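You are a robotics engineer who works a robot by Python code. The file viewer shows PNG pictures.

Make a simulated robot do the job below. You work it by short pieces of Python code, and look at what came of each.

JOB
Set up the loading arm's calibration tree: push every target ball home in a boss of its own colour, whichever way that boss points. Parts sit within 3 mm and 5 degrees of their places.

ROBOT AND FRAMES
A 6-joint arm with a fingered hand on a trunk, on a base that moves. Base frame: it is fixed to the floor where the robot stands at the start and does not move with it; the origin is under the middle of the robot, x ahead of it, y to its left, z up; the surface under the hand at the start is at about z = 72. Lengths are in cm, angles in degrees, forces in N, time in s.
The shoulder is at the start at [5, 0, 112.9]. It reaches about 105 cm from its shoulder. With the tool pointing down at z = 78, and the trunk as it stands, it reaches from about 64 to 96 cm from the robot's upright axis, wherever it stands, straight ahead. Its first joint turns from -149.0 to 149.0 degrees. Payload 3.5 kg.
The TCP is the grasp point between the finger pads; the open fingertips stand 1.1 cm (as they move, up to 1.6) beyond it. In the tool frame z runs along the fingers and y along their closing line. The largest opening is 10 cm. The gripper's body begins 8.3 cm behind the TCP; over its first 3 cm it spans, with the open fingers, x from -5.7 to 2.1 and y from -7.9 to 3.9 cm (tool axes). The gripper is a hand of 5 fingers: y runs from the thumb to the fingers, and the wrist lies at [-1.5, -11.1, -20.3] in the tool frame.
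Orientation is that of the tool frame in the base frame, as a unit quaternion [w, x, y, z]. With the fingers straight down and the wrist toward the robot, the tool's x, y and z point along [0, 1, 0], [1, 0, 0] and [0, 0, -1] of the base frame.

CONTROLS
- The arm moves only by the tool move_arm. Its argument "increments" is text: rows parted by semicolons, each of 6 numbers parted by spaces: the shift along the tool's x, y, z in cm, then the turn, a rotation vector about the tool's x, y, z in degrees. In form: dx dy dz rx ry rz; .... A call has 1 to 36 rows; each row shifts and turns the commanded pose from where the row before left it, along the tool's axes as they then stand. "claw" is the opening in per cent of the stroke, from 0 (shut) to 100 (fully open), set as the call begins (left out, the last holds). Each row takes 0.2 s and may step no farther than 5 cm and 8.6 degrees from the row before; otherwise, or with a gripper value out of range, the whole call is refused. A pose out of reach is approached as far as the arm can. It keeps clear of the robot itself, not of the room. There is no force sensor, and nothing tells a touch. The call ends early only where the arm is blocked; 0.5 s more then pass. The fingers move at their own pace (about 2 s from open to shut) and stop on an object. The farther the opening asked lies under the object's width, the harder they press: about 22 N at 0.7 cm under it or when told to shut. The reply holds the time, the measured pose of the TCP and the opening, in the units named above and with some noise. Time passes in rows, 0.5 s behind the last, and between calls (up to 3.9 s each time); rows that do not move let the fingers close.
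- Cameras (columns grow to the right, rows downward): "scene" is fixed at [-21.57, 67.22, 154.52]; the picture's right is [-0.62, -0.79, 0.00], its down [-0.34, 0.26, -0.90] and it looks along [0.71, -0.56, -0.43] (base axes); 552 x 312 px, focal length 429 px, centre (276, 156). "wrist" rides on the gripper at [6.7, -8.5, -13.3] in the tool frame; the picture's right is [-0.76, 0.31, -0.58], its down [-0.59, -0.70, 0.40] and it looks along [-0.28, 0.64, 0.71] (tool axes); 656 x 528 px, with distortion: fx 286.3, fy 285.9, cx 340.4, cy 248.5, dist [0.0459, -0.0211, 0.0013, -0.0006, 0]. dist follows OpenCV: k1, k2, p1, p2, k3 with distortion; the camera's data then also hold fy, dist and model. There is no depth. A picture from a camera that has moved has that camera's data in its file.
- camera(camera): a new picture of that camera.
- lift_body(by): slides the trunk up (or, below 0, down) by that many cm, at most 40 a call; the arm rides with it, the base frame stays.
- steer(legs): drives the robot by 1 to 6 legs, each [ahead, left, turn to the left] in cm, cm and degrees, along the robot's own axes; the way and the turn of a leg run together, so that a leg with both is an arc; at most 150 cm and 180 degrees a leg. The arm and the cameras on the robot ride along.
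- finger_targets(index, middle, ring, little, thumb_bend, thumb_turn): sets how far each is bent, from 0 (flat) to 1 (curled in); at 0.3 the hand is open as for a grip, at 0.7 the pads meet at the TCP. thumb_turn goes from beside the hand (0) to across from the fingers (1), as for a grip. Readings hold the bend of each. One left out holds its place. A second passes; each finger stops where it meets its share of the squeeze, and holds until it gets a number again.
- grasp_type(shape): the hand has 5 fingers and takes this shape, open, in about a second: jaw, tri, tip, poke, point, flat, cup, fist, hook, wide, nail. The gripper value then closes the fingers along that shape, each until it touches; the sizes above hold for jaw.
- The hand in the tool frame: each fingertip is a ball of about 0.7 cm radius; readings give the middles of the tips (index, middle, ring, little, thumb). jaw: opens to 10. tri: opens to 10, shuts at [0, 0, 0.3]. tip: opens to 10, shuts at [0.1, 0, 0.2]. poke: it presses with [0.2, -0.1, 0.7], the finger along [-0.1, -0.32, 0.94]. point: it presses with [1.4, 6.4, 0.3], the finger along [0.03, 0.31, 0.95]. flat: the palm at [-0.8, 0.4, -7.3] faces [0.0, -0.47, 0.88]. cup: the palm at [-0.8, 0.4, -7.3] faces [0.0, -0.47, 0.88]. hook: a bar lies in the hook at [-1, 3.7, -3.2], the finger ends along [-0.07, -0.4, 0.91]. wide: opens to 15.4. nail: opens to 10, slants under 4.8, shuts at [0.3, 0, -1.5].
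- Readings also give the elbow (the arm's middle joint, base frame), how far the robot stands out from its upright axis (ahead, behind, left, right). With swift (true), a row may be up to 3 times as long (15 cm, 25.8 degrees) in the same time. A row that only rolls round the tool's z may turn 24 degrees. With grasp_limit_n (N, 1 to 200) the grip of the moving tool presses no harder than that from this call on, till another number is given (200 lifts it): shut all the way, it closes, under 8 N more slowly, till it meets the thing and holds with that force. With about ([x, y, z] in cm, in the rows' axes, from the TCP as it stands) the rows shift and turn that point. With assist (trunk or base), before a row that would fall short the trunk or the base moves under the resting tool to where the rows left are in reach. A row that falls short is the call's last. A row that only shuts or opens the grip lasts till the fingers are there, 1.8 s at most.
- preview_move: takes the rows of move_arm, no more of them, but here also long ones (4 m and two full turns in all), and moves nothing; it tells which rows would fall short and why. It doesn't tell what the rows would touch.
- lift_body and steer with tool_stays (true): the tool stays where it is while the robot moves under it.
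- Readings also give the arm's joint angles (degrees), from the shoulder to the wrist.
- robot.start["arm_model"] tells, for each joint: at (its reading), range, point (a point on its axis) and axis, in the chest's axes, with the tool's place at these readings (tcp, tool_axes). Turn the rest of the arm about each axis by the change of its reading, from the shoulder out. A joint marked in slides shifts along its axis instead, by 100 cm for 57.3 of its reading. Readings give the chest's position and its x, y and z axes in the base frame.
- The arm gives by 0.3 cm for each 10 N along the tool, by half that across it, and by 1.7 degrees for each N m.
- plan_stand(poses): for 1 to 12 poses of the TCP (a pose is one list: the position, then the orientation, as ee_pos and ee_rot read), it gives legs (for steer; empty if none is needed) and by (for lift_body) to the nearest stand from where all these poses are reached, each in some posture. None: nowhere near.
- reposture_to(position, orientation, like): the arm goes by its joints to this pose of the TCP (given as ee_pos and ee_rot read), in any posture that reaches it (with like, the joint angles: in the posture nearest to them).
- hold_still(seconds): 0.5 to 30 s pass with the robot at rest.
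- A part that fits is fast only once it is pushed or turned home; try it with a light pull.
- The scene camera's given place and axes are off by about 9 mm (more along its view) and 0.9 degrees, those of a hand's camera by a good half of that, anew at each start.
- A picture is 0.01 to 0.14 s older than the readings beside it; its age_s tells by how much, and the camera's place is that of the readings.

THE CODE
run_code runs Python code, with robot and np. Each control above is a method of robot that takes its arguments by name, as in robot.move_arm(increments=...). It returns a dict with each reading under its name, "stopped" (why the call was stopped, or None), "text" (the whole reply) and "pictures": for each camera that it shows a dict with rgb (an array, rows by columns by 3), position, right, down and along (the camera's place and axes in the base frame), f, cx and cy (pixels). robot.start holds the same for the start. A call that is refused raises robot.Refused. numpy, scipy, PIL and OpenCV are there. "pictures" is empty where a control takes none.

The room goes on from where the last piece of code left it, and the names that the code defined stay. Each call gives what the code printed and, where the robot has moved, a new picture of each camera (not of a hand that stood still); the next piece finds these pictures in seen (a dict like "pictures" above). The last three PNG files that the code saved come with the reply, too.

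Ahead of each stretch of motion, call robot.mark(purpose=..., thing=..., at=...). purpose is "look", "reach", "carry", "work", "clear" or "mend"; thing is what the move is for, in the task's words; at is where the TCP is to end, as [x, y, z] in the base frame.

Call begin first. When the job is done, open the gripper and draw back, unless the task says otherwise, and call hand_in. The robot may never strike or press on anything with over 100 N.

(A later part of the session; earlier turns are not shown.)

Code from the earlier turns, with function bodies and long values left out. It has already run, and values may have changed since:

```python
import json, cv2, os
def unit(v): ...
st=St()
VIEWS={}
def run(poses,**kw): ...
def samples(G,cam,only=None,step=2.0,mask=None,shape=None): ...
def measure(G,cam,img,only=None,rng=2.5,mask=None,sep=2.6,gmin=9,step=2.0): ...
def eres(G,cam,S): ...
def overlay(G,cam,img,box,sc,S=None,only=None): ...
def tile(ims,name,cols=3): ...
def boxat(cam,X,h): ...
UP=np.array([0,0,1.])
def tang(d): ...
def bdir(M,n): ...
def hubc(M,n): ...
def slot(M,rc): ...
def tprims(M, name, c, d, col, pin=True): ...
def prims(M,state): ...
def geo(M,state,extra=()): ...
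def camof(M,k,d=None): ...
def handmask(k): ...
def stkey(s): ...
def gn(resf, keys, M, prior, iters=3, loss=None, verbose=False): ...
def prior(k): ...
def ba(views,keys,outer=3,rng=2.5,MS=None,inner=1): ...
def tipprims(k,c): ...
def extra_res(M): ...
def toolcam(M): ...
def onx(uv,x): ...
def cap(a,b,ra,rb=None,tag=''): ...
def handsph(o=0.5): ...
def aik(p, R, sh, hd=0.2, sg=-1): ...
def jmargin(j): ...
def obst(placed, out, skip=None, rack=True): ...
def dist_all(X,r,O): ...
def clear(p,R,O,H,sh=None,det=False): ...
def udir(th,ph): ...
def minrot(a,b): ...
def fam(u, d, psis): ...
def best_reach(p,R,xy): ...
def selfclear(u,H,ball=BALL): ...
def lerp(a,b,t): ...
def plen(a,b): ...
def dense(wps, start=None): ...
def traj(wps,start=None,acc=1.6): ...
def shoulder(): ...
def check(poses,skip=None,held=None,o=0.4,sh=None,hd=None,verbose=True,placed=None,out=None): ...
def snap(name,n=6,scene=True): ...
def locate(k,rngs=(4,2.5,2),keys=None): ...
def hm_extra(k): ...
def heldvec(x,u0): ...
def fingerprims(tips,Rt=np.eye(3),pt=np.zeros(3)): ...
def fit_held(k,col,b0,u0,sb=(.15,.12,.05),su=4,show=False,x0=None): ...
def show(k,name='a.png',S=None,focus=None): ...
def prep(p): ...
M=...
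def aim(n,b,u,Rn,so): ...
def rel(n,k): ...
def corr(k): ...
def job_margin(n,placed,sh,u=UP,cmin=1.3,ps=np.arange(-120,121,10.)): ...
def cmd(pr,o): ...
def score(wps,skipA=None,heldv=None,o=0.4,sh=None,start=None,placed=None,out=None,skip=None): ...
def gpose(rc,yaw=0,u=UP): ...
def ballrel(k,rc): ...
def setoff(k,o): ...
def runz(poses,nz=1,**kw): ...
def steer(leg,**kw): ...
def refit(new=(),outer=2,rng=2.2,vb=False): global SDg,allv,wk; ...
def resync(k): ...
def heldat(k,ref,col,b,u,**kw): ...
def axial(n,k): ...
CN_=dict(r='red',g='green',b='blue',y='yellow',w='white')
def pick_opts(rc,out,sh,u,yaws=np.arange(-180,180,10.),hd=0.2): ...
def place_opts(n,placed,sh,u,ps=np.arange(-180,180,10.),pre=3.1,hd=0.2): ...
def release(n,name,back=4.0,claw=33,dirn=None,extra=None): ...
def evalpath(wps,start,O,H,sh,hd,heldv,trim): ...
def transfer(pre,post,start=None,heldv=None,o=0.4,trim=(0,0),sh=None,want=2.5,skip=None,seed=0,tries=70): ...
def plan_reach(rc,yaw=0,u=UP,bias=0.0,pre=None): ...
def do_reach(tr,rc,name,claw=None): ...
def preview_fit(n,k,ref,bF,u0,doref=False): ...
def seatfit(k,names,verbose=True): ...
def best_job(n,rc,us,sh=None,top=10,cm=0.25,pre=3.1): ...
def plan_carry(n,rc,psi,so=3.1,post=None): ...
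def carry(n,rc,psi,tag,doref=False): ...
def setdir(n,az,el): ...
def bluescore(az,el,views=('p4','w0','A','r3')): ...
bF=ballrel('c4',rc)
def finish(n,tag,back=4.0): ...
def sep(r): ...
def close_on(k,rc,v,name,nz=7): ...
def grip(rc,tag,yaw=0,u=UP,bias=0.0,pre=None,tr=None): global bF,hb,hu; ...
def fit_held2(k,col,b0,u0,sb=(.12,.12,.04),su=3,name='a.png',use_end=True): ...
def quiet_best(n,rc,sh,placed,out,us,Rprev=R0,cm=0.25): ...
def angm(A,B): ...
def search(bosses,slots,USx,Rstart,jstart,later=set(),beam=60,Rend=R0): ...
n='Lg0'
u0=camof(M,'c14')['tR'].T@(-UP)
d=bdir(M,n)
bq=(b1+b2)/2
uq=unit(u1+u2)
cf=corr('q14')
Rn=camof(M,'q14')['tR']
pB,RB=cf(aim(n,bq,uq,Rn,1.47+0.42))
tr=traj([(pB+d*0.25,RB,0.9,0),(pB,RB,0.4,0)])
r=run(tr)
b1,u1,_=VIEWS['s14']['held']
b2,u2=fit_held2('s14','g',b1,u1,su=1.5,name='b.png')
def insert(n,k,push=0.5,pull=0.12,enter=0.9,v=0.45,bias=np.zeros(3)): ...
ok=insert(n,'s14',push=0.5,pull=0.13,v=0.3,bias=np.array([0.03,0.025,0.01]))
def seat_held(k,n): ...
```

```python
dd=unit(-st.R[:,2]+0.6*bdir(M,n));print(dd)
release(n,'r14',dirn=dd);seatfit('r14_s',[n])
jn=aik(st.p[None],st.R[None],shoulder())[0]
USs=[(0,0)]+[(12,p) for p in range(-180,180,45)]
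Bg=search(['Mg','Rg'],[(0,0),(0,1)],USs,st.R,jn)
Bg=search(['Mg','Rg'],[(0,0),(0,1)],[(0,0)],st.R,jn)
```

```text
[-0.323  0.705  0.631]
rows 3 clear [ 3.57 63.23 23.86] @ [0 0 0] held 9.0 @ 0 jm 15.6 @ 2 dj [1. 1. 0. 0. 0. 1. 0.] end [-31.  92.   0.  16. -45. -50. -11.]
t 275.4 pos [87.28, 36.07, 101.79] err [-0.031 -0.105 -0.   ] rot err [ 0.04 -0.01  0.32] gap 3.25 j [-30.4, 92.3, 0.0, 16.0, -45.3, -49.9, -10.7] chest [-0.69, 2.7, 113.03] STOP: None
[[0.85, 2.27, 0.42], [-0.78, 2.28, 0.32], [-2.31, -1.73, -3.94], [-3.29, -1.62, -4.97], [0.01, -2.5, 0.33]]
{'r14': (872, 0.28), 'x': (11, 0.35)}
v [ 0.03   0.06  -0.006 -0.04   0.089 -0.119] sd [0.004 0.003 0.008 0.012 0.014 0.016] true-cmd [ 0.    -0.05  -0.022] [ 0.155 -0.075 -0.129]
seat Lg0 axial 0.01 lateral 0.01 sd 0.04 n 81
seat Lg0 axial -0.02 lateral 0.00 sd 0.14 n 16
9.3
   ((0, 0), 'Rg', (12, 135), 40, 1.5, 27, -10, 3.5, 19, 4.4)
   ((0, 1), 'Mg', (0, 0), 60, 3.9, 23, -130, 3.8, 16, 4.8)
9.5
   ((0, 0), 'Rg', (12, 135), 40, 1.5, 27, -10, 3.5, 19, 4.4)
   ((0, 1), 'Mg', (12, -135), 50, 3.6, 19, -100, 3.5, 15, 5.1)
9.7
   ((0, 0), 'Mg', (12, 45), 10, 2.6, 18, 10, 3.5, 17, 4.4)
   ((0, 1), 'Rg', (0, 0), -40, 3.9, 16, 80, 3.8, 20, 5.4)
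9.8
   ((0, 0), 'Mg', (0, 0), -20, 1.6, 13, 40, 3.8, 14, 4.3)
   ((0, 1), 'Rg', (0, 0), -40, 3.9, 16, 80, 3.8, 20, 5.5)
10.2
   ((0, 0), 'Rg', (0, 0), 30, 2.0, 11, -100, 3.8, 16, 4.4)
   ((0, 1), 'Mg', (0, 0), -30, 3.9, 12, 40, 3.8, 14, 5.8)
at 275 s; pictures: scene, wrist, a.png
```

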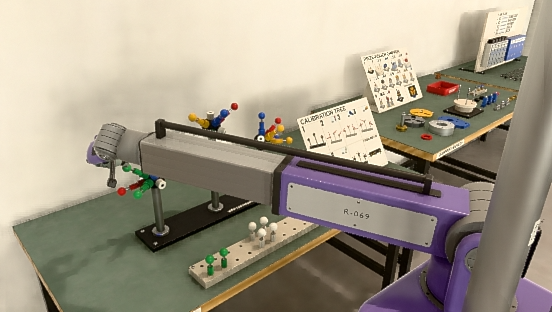

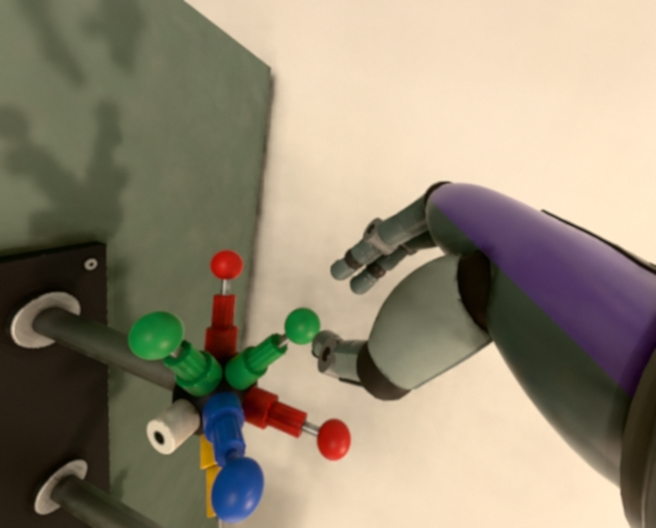

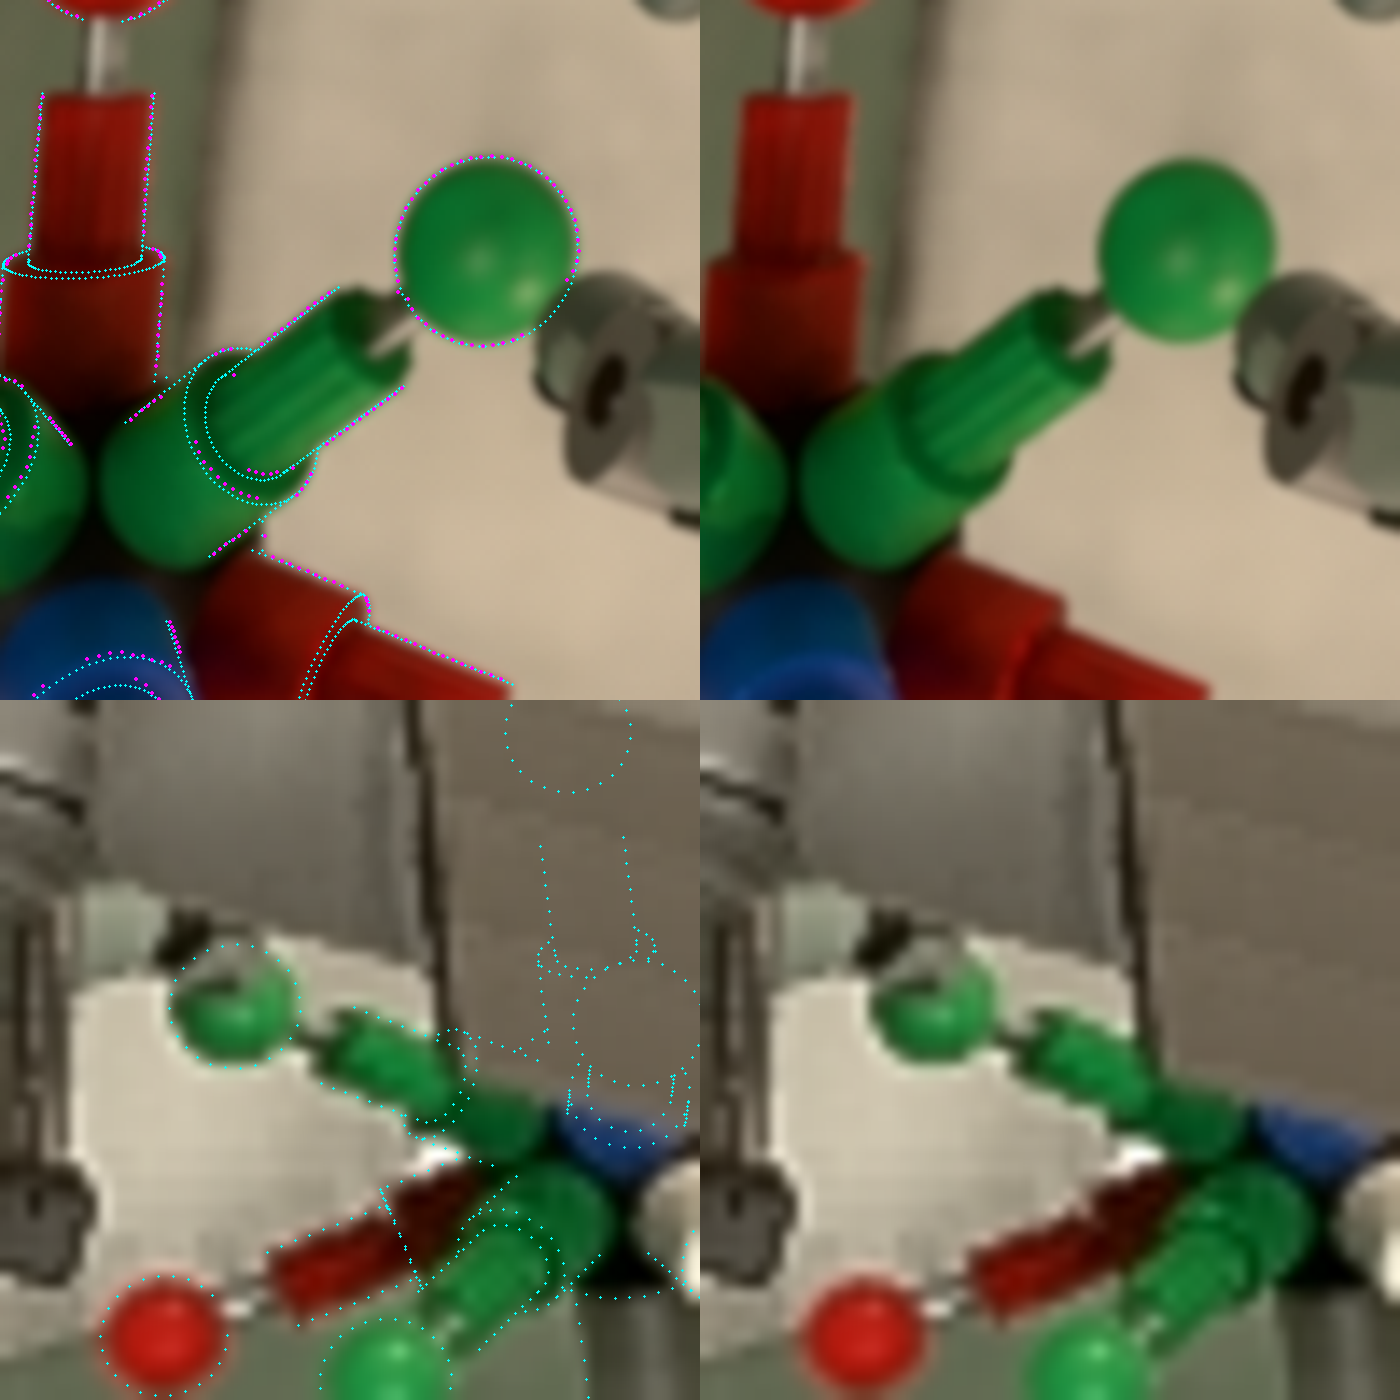

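```python
rc=(0,0); n='Mg'; U=udir(12,45)
trR=plan_reach(rc,10,U)
print(np.array([q[0] for q in trR]).round(1))
cc=check(trR,skip=rc,verbose=False);assert cc[0]>1.5 and cc[2]>5
grip(rc,'15',10,U,tr=trR)
u0=camof(M,'c15')['tR'].T@(-UP);print(u0)
```

```text
transfer clear/jm/dj/len (3.0, 15.6, 1.4, 46.4) via [-2.2  2.1  1.4 -1.9  8.   4.4  0.2]
rows 12 clear [ 2.58 54.    3.5 ] @ [ 1 11 11] held 9.0 @ 0 jm 17.1 @ 0 dj [2. 3. 0. 2. 5. 3. 5.] end [-22.  78.   0.   4. -14. -51.  12.]
[[ 86.2  36.2 101.6]
 [ 83.5  35.8 100.8]
 [ 79.9  34.6  99.1]
 [ 76.5  32.9  97. ]
 [ 73.3  30.9  94.8]
 [ 70.2  28.8  92.4]
 [ 67.2  26.8  90.1]
 [ 64.6  25.   87.6]
 [ 62.9  24.   84.9]
 [ 62.4  23.7  82.2]
 [ 62.2  23.5  80.6]
 [ 62.1  23.3  79.4]]
t 278.9 pos [62.31, 23.31, 79.52] err [ 0.161 -0.005  0.075] rot err [-0.08 -0.24 -0.1 ] gap 3.25 j [-22.1, 77.9, 0.0, 4.1, -14.5, -51.0, 11.6] chest [-0.73, 2.66, 113.03] STOP: None
{'g15': (509, 0.17), 'x': (11, 0.35)}
v [ 0.037 -0.109 -0.037 -0.057  0.034  0.109] sd [0.005 0.005 0.012 0.024 0.03  0.015] true-cmd [0.051 0.012 0.121] [-0.168 -0.181  0.043]
ball in tool [-0.039  0.028  0.315] tips [[0.85, 2.27, 0.42], [-0.78, 2.28, 0.32], [0.01, -2.5, 0.33]]
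corr [ 0.018 -0.063 -0.036]
t 281.3 pos [62.3, 23.31, 79.52] err [0.134 0.058 0.111] rot err [-0.08 -0.24 -0.1 ] gap 1.56 j [-22.1, 77.8, 0.0, 4.1, -14.5, -51.0, 11.6] chest [-0.73, 2.66, 113.03] STOP: None
{'c15': (491, 0.21), 'x': (11, 0.35)}
v [ 0.068 -0.072 -0.069  0.018  0.088  0.203] sd [0.005 0.006 0.013 0.027 0.032 0.017] true-cmd [0.054 0.119 0.178] [-0.145 -0.114 -0.067]
ball in tool [-0.073  0.001  0.345] tips [[0.89, 1.27, 0.45], [-0.76, 1.47, 0.39], [-0.01, -1.8, 0.21]]
held ball [-0.088 -0.03   0.339] u [0.144 0.163 0.976] tilt 1.1 sd [0.017 0.027 0.028 0.299 0.294] n [35 40 19] res [-0.1, -0.06, 0.06] mad 0.23
[0.153 0.147 0.977]
at 281 s; pictures: scene, wrist, a.png
```

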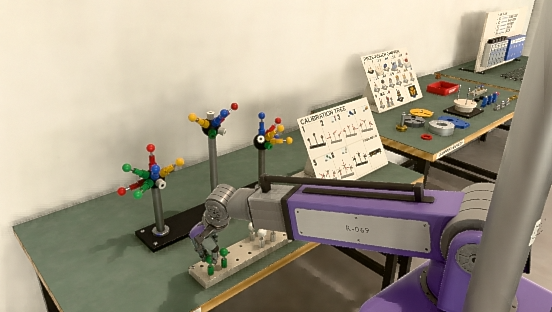

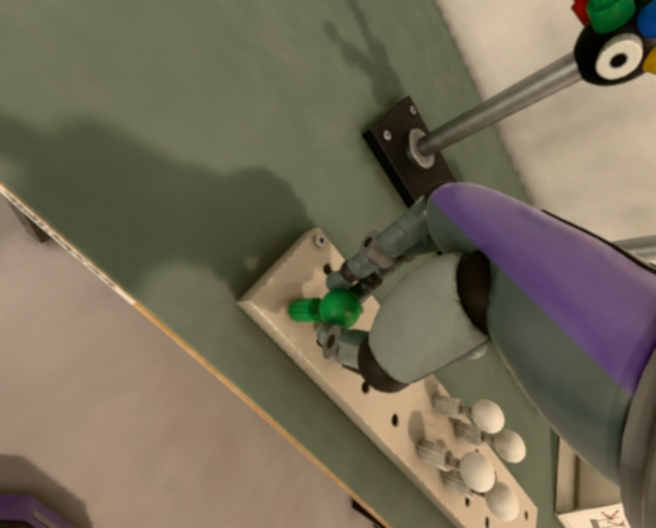

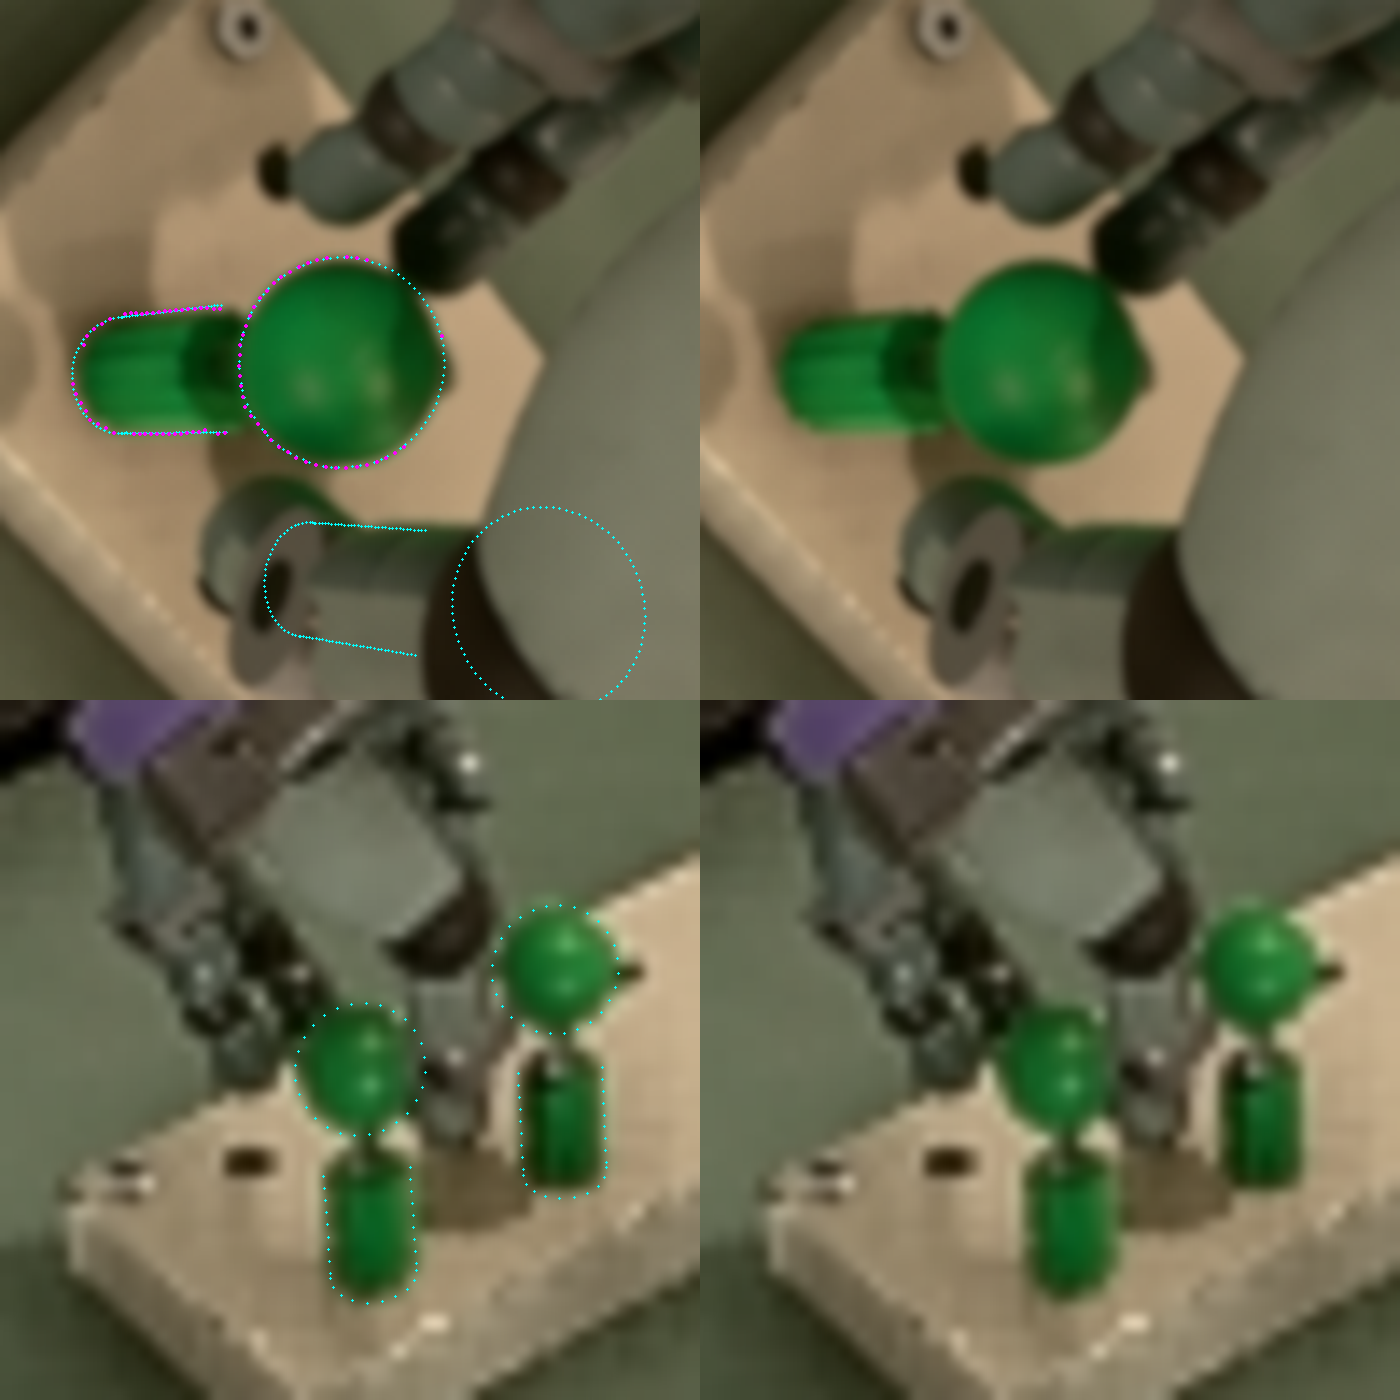

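```python
carry(n,rc,10,'15')
b1,u1,_=VIEWS['p15']['held']
b2,u2=fit_held2('p15','g',b1,u1,su=1.5,name='b.png');rel(n,'p15')
```

```text
transfer clear/jm/dj/len (4.4, 1.9, 2.8, 58.5) via None
rows 20 clear [ 1.88 42.12  4.54] @ [18 19  0] held 0.96 @ 19 jm 2.0 @ 9 dj [ 2.  3.  0.  2. 16.  7. 16.] end [ -16.   67.    0.   10. -144.  -80.  133.]
t 285.8 pos [79.36, 10.37, 100.72] err [0.116 0.02  0.08 ] rot err [-0.21  0.11 -0.07] gap 0.02 j [-16.3, 67.6, 0.0, 10.3, -144.6, -80.3, 133.3] chest [-0.83, 2.68, 112.83] STOP: None
[[0.59, 0.2, 0.06], [-0.99, 0.18, 0.22], [-2.22, -1.86, -4.65], [-3.19, -1.64, -5.53], [-0.22, -0.35, 0.1]]
Traceback (most recent call last):
  File "code110", line 1, in <module>
    carry(n,rc,10,'15')
    ~~~~~^^^^^^^^^^^^^^
AssertionError
at 286 s; pictures: scene, wrist
```

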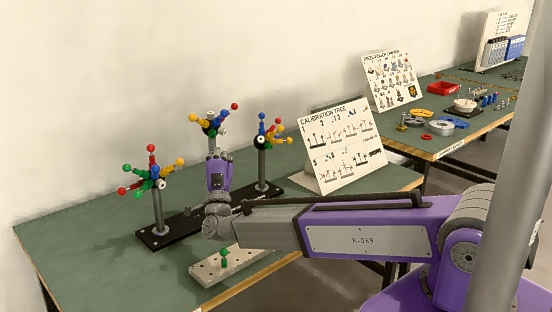

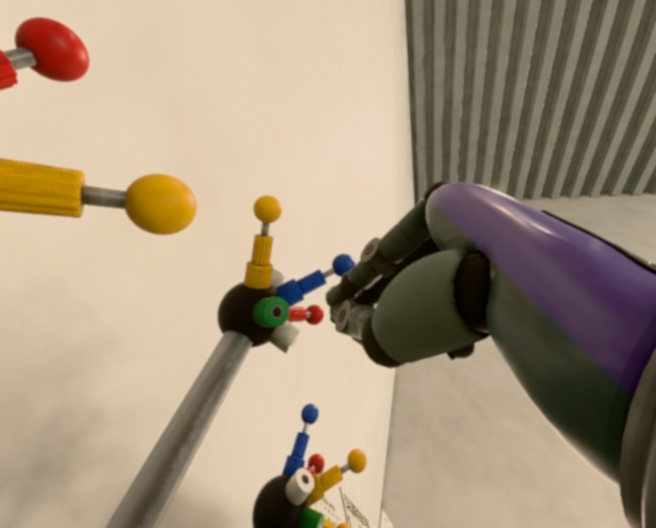

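```python
snap('lost',8)
from PIL import Image
s=VIEWS['lost_s']['rgb'];print(s.shape,s.dtype)
im=np.clip(s,0,255).astype(np.uint8)
Image.fromarray(cv2.resize(im,None,fx=3,fy=3,interpolation=cv2.INTER_CUBIC)).save('a.png')
old=np.clip(VIEWS['r14_s']['rgb'],0,255).astype(np.uint8)
Image.fromarray(cv2.resize(im[170:312,60:380],None,fx=5,fy=5,interpolation=cv2.INTER_CUBIC)).save('b.png')
f=im.astype(float);g=f[...,1]-(f[...,0]+f[...,2])/2
nl,lab,stt,cen=cv2.connectedComponentsWithStats(((g>35)&(f[...,1]>1.6*f[...,0])).astype(np.uint8))
print([(c.round(0).tolist(),int(a[4])) for c,a in zip(cen[1:],stt[1:])])
print(st.last['text'])
```

```text
(312, 552, 3) float32
[([212.0, 133.0], 55), ([268.0, 146.0], 41), ([126.0, 168.0], 50), ([142.0, 183.0], 262), ([223.0, 252.0], 48), ([224.0, 263.0], 28)]
clock: 285.8
ee_pos: [79.36, 10.37, 100.72]
ee_rot: [0.656, 0.594, 0.312, 0.345]
finger_gap: 0.02
shape: tri
bend: [0.72, 0.72, 0.97, 1.0, 0.71, 1.0]
fingertips: [[0.59, 0.2, 0.06], [-0.99, 0.18, 0.22], [-2.22, -1.86, -4.65], [-3.19, -1.64, -5.53], [-0.22, -0.35, 0.1]]
joint angles: [-16.3, 67.6, 0.0, 10.3, -144.6, -80.3, 133.3]
elbow: [53.46, 17.04, 91.44]
joints allow a turn about the tool's z of: [50.0, -90.0]
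trunk travel left (down, up): [-62.4, 8.6]
robot x, y, heading: [-0.75, 2.36, 0.3]
stands out: [81.6, 32.3, 31.1, 31.0]
chest position: [-0.83, 2.68, 112.83]
chest axes: [[1.0, 0.0029, -0.0008], [-0.0029, 1.0, -0.001], [0.0008, 0.001, 1.0]]
at 287 s; pictures: a.png, b.png
```

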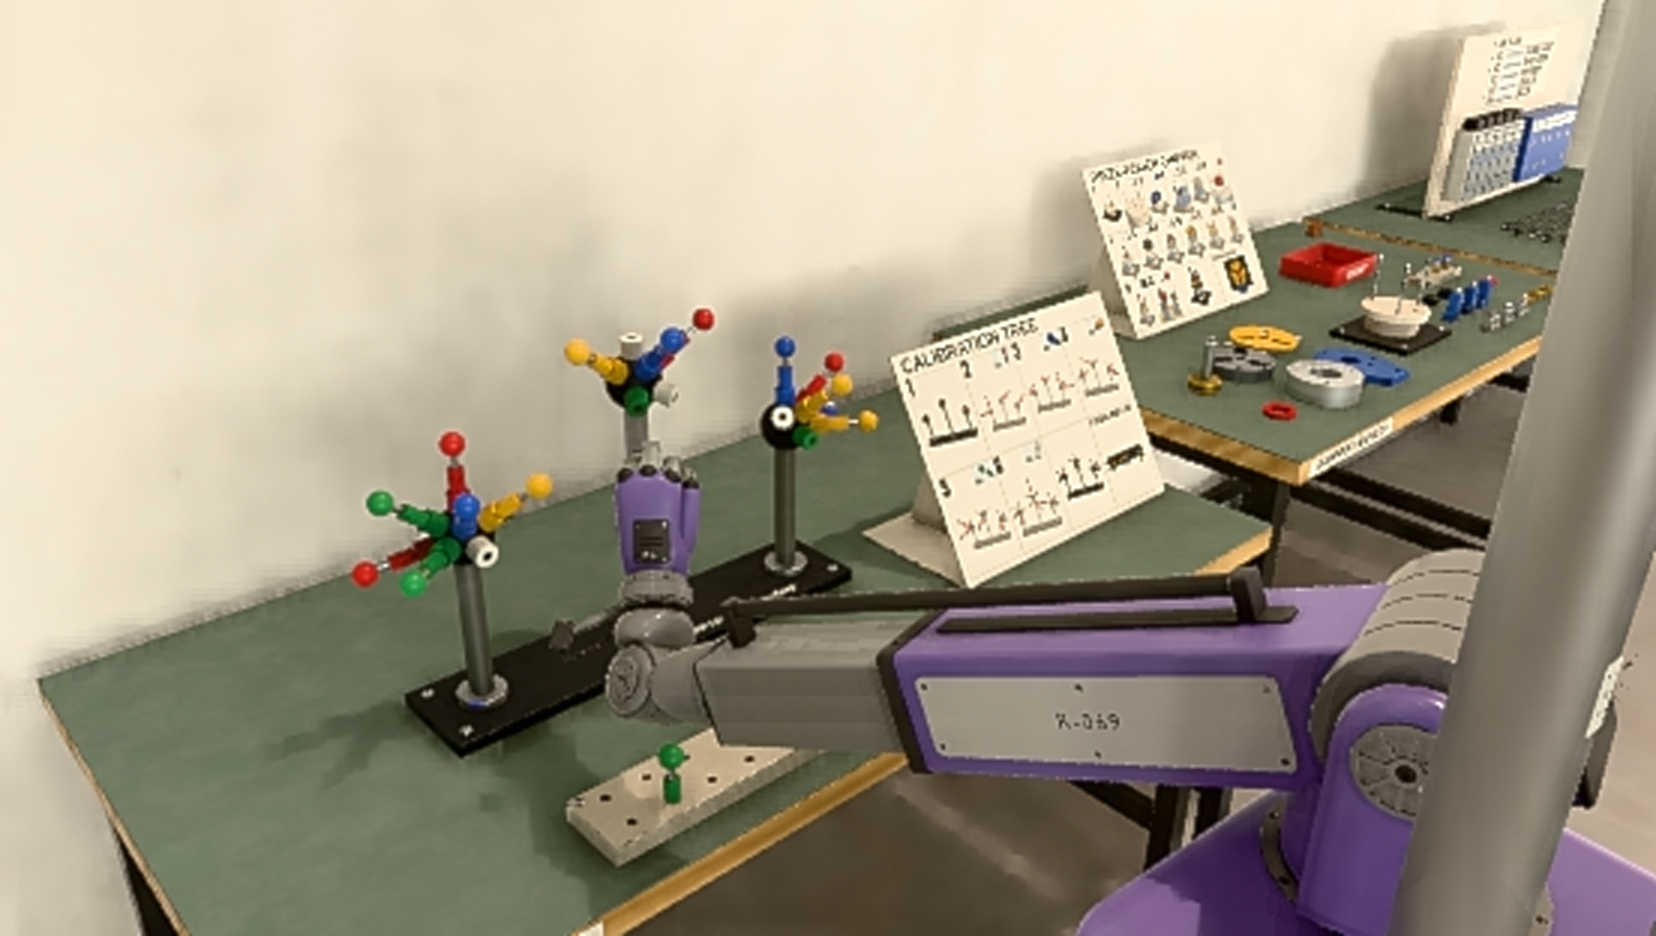

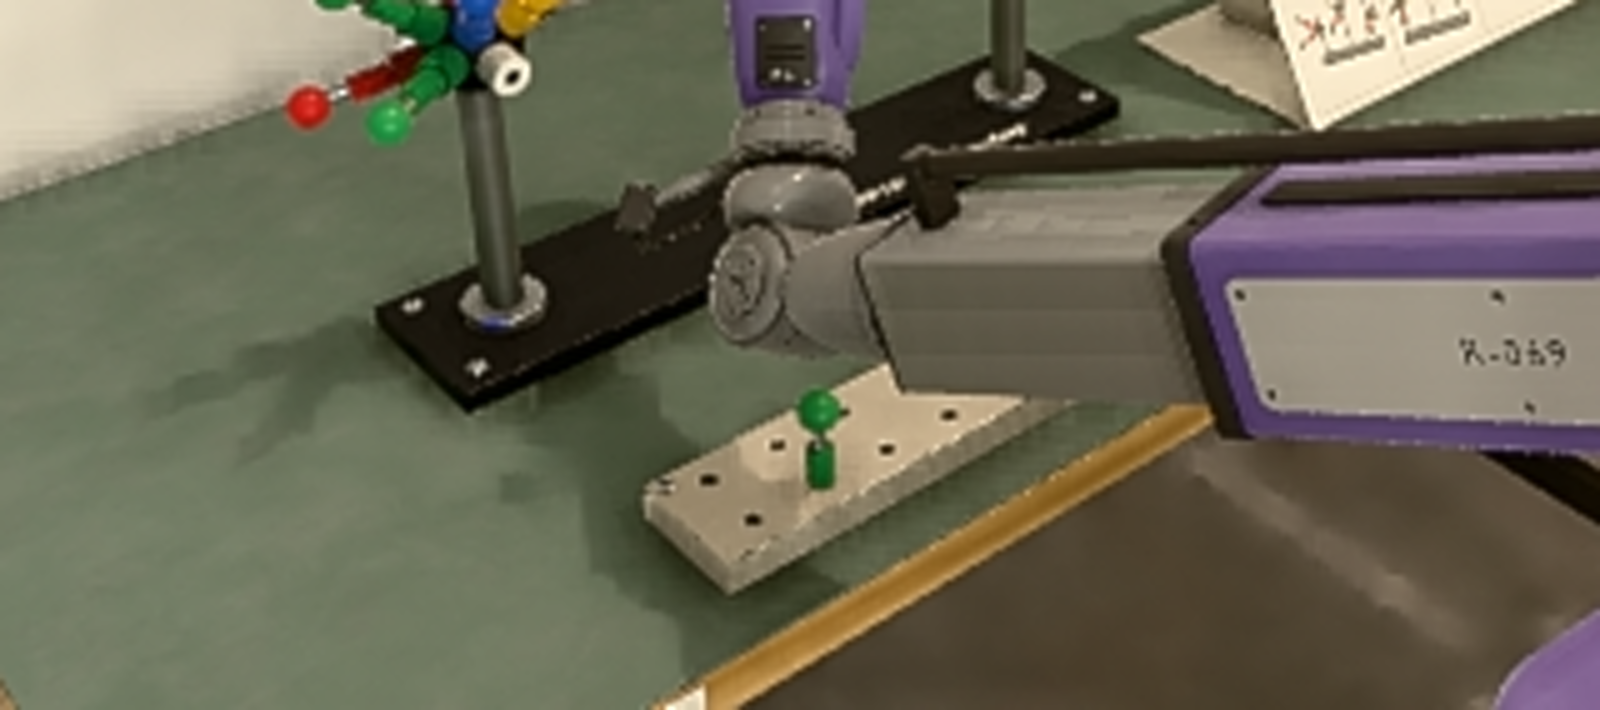

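```python
w=np.clip(VIEWS['lost']['rgb'],0,255)
g_=lambda a:(255*(a/255)**0.6).astype(np.uint8)
A=cv2.resize(g_(w[180:420,290:530]),None,fx=4,fy=4,interpolation=cv2.INTER_CUBIC)
w0=np.clip(VIEWS['c15']['rgb'],0,255)
B_=cv2.resize(g_(w0[180:420,290:530]),None,fx=4,fy=4,interpolation=cv2.INTER_CUBIC)
Image.fromarray(np.hstack([A,B_])).save('a.png')
Image.fromarray(cv2.resize(g_(s[140:245,180:260]),None,fx=10,fy=10,interpolation=cv2.INTER_CUBIC)).save('b.png')
for k in VIEWS:
    if k[0] in 'cp' and 'held' in VIEWS[k]: print(k,VIEWS[k]['held'][0].round(2),VIEWS[k]['held'][1].round(2),VIEWS[k]['tips'][[0,1,4]].tolist())
```

```text
c2 [-0.05 -0.08  0.33] [-0.    0.02  1.  ] [[0.79, 1.76, 0.29], [-0.92, 1.8, 0.25], [0.04, -2.02, 0.27]]
c2b [-0.04 -0.02  0.25] [-0.   -0.01  1.  ] [[0.92, 1.4, 0.43], [-0.94, 1.54, 0.3], [-0.01, -1.67, 0.27]]
p2 [-0.13 -0.02  0.17] [-0.    0.03  1.  ] [[0.77, 1.35, 0.25], [-1.0, 1.53, 0.29], [-0.12, -1.69, 0.28]]
c3 [-0.03 -0.09  0.29] [-0.    0.01  1.  ] [[0.84, 1.4, 0.36], [-0.84, 1.43, 0.38], [-0.05, -1.73, 0.24]]
p3 [-0.1  -0.24  0.31] [-0.07  0.03  1.  ] [[0.91, 1.18, 0.24], [-0.81, 1.53, 0.32], [0.08, -1.69, 0.28]]
c4 [ 0.16 -0.26  0.31] [0.27 0.19 0.95] [[0.87, 1.35, 0.4], [-0.89, 1.08, 0.41], [0.0, -2.07, 0.2]]
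p4 [ 0.15 -0.26  0.32] [0.26 0.22 0.94] [[0.92, 1.32, 0.29], [-0.99, 1.06, 0.31], [-0.11, -2.06, 0.15]]
c5 [ 0.05 -0.01  0.34] [-0.01  0.02  1.  ] [[0.94, 1.6, 0.39], [-1.02, 1.33, 0.47], [-0.02, -1.69, 0.2]]
p5 [0.19 0.02 0.34] [-0.    0.02  1.  ] [[1.02, 1.51, 0.45], [-0.96, 1.3, 0.41], [-0.02, -1.69, 0.2]]
c6 [-0.02  0.1   0.22] [-0.  0.  1.] [[0.83, 1.52, 0.28], [-0.81, 1.61, 0.3], [-0.01, -1.57, 0.18]]
p6 [-0.04  0.06  0.2 ] [-0.    0.01  1.  ] [[0.83, 1.52, 0.28], [-0.81, 1.61, 0.3], [-0.01, -1.57, 0.18]]
c7 [ 0.02 -0.09  0.38] [-0.01  0.02  1.  ] [[0.92, 1.35, 0.46], [-0.83, 1.57, 0.29], [-0.03, -1.69, 0.22]]
p7 [-0.04 -0.09  0.37] [-0.03  0.03  1.  ] [[0.92, 1.22, 0.42], [-0.96, 1.41, 0.24], [-0.03, -1.69, 0.22]]
c8 [-0.02  0.06  0.27] [ 0.77 -0.26  0.58] [[0.87, 1.54, 0.21], [-0.92, 1.36, 0.42], [-0.05, -1.73, 0.17]]
p8 [0.01 0.11 0.31] [ 0.76 -0.29  0.58] [[0.99, 1.37, 0.29], [-0.95, 1.38, 0.3], [-0.1, -1.7, 0.2]]
c9 [-0.04  0.07  0.29] [-0.01  0.    1.  ] [[0.91, 1.5, 0.25], [-0.88, 1.51, 0.38], [0.01, -1.65, 0.28]]
p9 [-0.07 -0.02  0.28] [-0.03  0.01  1.  ] [[0.79, 1.37, 0.29], [-1.03, 1.41, 0.26], [-0.14, -1.81, 0.35]]
c10 [0.03 0.17 0.28] [-0.01 -0.01  1.  ] [[0.86, 1.58, 0.45], [-0.87, 1.61, 0.25], [0.02, -1.56, 0.23]]
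p10 [0.07 0.1  0.29] [-0. -0.  1.] [[0.88, 1.45, 0.41], [-0.88, 1.46, 0.29], [0.06, -1.63, 0.33]]
c11 [0.05 0.02 0.29] [-0.02  0.03  1.  ] [[0.85, 1.43, 0.36], [-0.88, 1.39, 0.38], [-0.04, -1.78, 0.27]]
p11 [0.08 0.09 0.27] [-0.02  0.01  1.  ] [[0.83, 1.44, 0.41], [-0.97, 1.3, 0.35], [0.0, -1.69, 0.29]]
c12 [ 0.02 -0.1   0.25] [0.66 0.03 0.75] [[0.82, 1.38, 0.25], [-0.93, 1.26, 0.35], [-0.13, -1.88, 0.34]]
p12 [ 0.15 -0.13  0.24] [0.65 0.02 0.76] [[1.01, 1.28, 0.24], [-0.88, 1.14, 0.29], [0.1, -1.92, 0.29]]
c13 [0.09 0.2  0.31] [-0.02 -0.01  1.  ] [[0.85, 1.72, 0.4], [-1.03, 1.36, 0.45], [-0.03, -1.56, 0.26]]
p13 [0.05 0.14 0.32] [-0.02  0.    1.  ] [[0.78, 1.63, 0.43], [-1.06, 1.29, 0.43], [-0.09, -1.63, 0.29]]
c14 [0.02 0.17 0.2 ] [ 0.12 -0.44  0.89] [[0.92, 1.47, 0.41], [-0.97, 1.41, 0.41], [0.03, -1.57, 0.23]]
p14 [0.13 0.12 0.18] [ 0.1  -0.45  0.89] [[1.03, 1.58, 0.46], [-0.75, 1.49, 0.43], [0.03, -1.57, 0.23]]
c15 [-0.09 -0.03  0.34] [0.14 0.16 0.98] [[0.89, 1.27, 0.45], [-0.76, 1.47, 0.39], [-0.01, -1.8, 0.21]]
at 287 s; pictures: a.png, b.png
```

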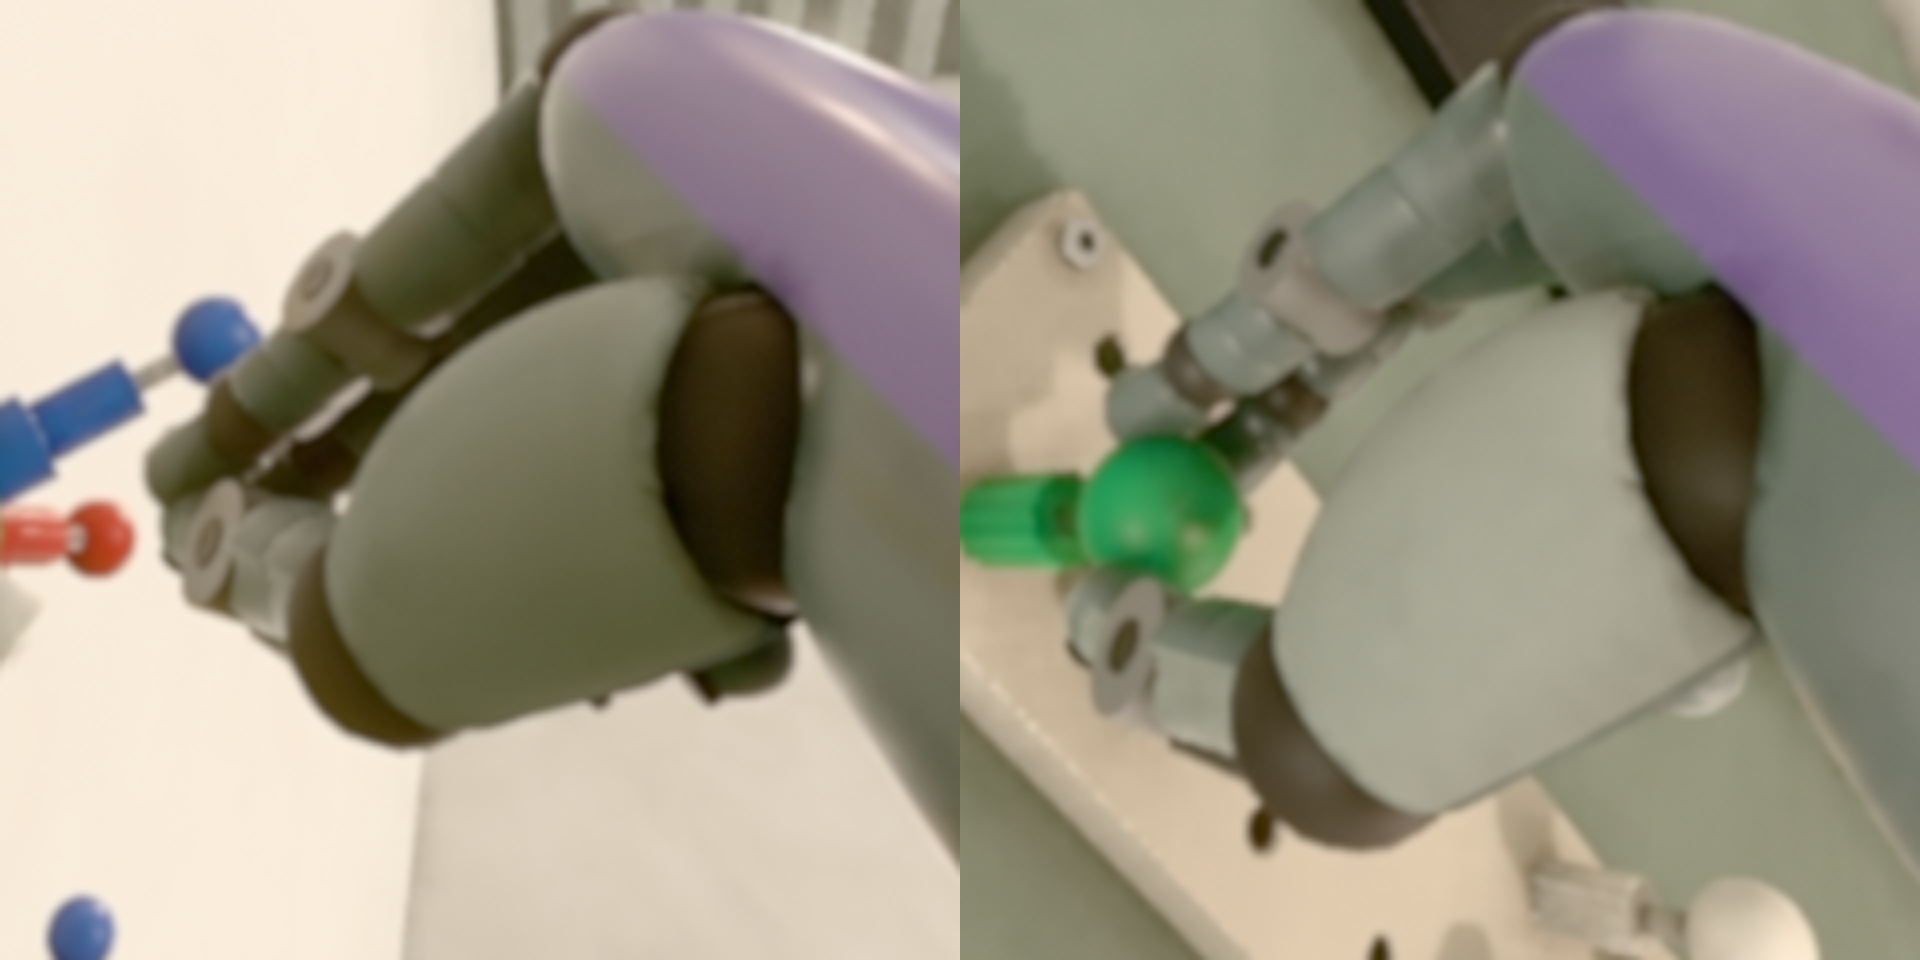

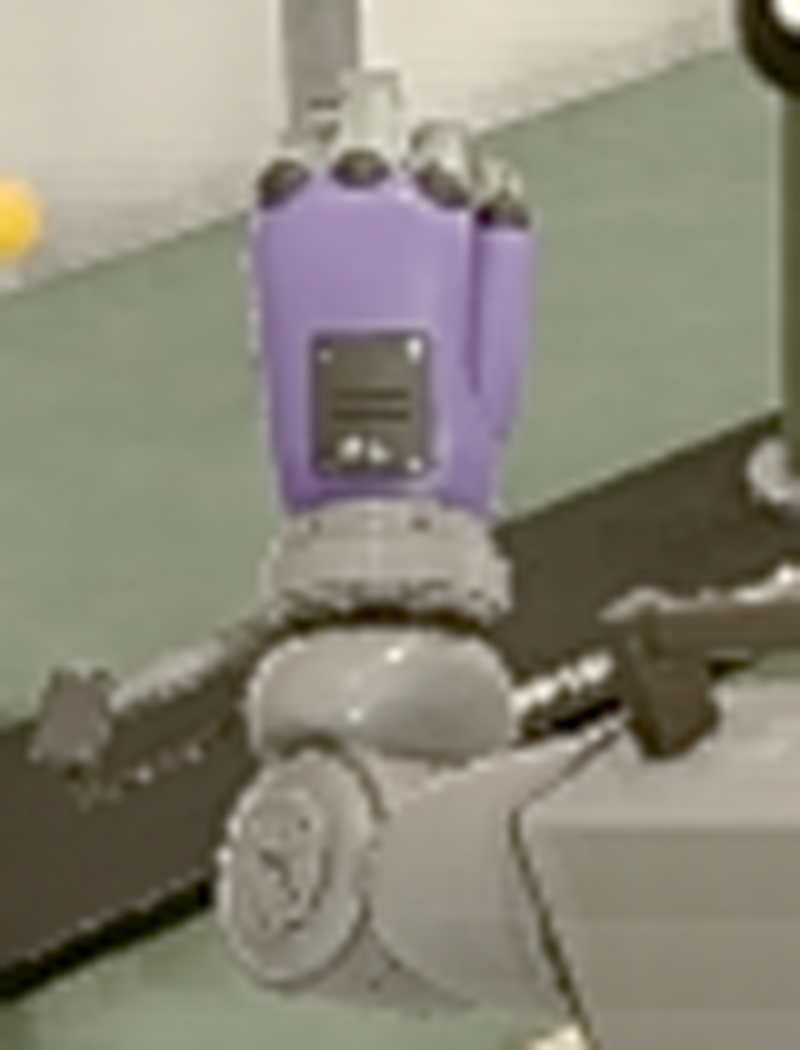

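```python
s_=open('plan.py').read()
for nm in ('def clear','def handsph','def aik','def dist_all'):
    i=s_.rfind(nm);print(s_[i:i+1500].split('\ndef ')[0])
sh=shoulder()
for yaw in (-50,-30,-10,20):
    g=gpose((0,1),yaw,UP);p=g[0]+[2,0,16]
    print(yaw,aik(p[None],g[1][None],sh).round(0),jmargin(aik(p[None],g[1][None],sh)))
    tr=transfer([],[(p,g[1],4.0,0)],trim=(3,0),want=3.0);check(tr)
```

```text
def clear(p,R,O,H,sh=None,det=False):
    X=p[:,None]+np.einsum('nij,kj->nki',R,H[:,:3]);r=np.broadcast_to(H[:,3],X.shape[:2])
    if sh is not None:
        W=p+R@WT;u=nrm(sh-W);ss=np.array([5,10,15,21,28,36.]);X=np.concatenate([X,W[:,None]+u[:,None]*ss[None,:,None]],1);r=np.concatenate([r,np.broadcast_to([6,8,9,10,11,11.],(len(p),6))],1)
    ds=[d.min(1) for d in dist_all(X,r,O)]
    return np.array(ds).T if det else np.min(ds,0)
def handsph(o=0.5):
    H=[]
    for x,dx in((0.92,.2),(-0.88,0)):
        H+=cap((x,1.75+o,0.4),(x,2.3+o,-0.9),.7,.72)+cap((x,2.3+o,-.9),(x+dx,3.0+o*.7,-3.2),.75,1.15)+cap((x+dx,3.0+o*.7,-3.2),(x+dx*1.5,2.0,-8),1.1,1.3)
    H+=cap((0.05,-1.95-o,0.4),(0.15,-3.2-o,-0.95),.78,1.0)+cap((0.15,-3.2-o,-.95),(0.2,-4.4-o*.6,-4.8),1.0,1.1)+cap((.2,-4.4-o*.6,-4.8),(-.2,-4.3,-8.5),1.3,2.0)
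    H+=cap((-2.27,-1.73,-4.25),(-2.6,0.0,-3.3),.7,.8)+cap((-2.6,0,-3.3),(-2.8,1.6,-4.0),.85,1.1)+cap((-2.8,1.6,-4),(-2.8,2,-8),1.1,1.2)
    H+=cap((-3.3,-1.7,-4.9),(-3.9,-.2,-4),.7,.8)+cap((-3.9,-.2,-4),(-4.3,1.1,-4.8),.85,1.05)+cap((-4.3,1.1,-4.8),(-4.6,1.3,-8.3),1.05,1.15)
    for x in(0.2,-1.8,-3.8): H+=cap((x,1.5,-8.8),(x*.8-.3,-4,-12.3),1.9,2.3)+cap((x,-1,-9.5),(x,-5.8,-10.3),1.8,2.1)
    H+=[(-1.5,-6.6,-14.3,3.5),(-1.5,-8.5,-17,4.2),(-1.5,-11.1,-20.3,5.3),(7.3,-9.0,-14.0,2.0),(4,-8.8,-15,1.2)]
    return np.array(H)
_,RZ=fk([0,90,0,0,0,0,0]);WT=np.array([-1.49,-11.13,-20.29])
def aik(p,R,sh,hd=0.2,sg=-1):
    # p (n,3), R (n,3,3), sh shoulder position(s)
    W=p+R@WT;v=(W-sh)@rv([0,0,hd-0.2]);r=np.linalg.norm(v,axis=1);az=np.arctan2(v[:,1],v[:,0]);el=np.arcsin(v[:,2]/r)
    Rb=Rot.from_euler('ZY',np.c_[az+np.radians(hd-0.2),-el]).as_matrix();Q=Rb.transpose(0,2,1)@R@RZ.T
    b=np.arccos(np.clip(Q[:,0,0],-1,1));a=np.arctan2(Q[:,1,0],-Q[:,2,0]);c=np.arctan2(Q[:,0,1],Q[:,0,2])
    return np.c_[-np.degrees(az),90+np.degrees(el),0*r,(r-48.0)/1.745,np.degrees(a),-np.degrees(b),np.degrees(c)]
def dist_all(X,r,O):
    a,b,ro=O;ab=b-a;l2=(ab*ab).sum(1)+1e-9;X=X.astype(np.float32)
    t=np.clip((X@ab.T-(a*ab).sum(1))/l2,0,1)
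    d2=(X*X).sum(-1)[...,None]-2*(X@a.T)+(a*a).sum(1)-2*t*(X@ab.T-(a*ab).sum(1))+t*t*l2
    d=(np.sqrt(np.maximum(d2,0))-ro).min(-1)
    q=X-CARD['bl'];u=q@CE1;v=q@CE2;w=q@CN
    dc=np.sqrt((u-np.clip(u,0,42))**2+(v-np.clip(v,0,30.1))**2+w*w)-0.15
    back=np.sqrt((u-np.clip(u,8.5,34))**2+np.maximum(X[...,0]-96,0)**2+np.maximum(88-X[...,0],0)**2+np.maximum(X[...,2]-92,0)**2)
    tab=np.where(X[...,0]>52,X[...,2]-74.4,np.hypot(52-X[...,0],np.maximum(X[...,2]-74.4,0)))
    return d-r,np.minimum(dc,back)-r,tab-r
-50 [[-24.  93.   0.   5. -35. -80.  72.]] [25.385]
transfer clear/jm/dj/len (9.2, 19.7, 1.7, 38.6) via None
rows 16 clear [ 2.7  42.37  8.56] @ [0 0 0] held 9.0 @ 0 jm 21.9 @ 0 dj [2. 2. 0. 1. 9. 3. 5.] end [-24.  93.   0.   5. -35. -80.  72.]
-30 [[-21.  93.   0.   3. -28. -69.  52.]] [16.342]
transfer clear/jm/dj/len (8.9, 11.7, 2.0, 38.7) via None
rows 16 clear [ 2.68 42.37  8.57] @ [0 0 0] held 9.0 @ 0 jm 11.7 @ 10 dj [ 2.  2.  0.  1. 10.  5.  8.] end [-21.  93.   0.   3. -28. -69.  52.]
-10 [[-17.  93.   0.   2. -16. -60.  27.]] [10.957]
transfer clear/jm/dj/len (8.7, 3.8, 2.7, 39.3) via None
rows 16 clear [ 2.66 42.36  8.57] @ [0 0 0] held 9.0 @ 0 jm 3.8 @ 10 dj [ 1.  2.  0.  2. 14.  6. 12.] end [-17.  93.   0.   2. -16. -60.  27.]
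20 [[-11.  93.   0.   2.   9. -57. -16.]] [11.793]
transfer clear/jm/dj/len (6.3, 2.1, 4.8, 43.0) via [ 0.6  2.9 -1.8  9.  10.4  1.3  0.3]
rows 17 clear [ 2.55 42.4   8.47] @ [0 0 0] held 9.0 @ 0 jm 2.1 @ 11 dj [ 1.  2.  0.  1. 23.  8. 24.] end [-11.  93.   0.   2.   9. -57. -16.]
at 287 s; pictures: none, as the robot has not moved
```

```python
g=gpose((0,1),-42,UP);p=g[0]+[2,0,16]
tr=transfer([],[(p,g[1],4.0,0)],trim=(3,0),want=3.0);cc=check(tr);assert cc[0]>2.3 and cc[2]>8
robot.mark(purpose='mend',thing='dropped green target ball',at=p.tolist())
r=run(tr,claw=33)
snap('L1',8);locate('L1')
s=VIEWS['L1_s']['rgb'];im=np.clip(s,0,255).astype(np.uint8)
Image.fromarray(cv2.resize(im,None,fx=3,fy=3,interpolation=cv2.INTER_CUBIC)).save('a.png')
Image.fromarray(cv2.resize(np.clip(VIEWS['L1']['rgb'],0,255).astype(np.uint8),None,fx=2,fy=2,interpolation=cv2.INTER_CUBIC)).save('b.png')
```

```text
transfer clear/jm/dj/len (9.1, 17.7, 1.8, 38.6) via None
rows 16 clear [ 2.7  42.37  8.56] @ [0 0 0] held 9.0 @ 0 jm 17.7 @ 10 dj [2. 2. 0. 1. 9. 4. 6.] end [-23.  93.   0.   4. -33. -75.  64.]
t 290.7 pos [64.56, 18.59, 95.69] err [ 0.043 -0.047  0.159] rot err [-0.2   0.16 -0.16] gap 3.32 j [-22.9, 93.2, 0.0, 4.0, -33.0, -75.2, 64.2] chest [-0.85, 2.69, 112.83] STOP: None
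{'L1': (947, 0.22), 'x': (11, 0.35)}
v [ 0.074  0.014 -0.044 -0.055 -0.057  0.122] sd [0.007 0.005 0.007 0.015 0.014 0.013] true-cmd [0.099 0.004 0.203] [-0.081 -0.265  0.042]
at 291 s; pictures: scene, wrist, a.png, b.png
```

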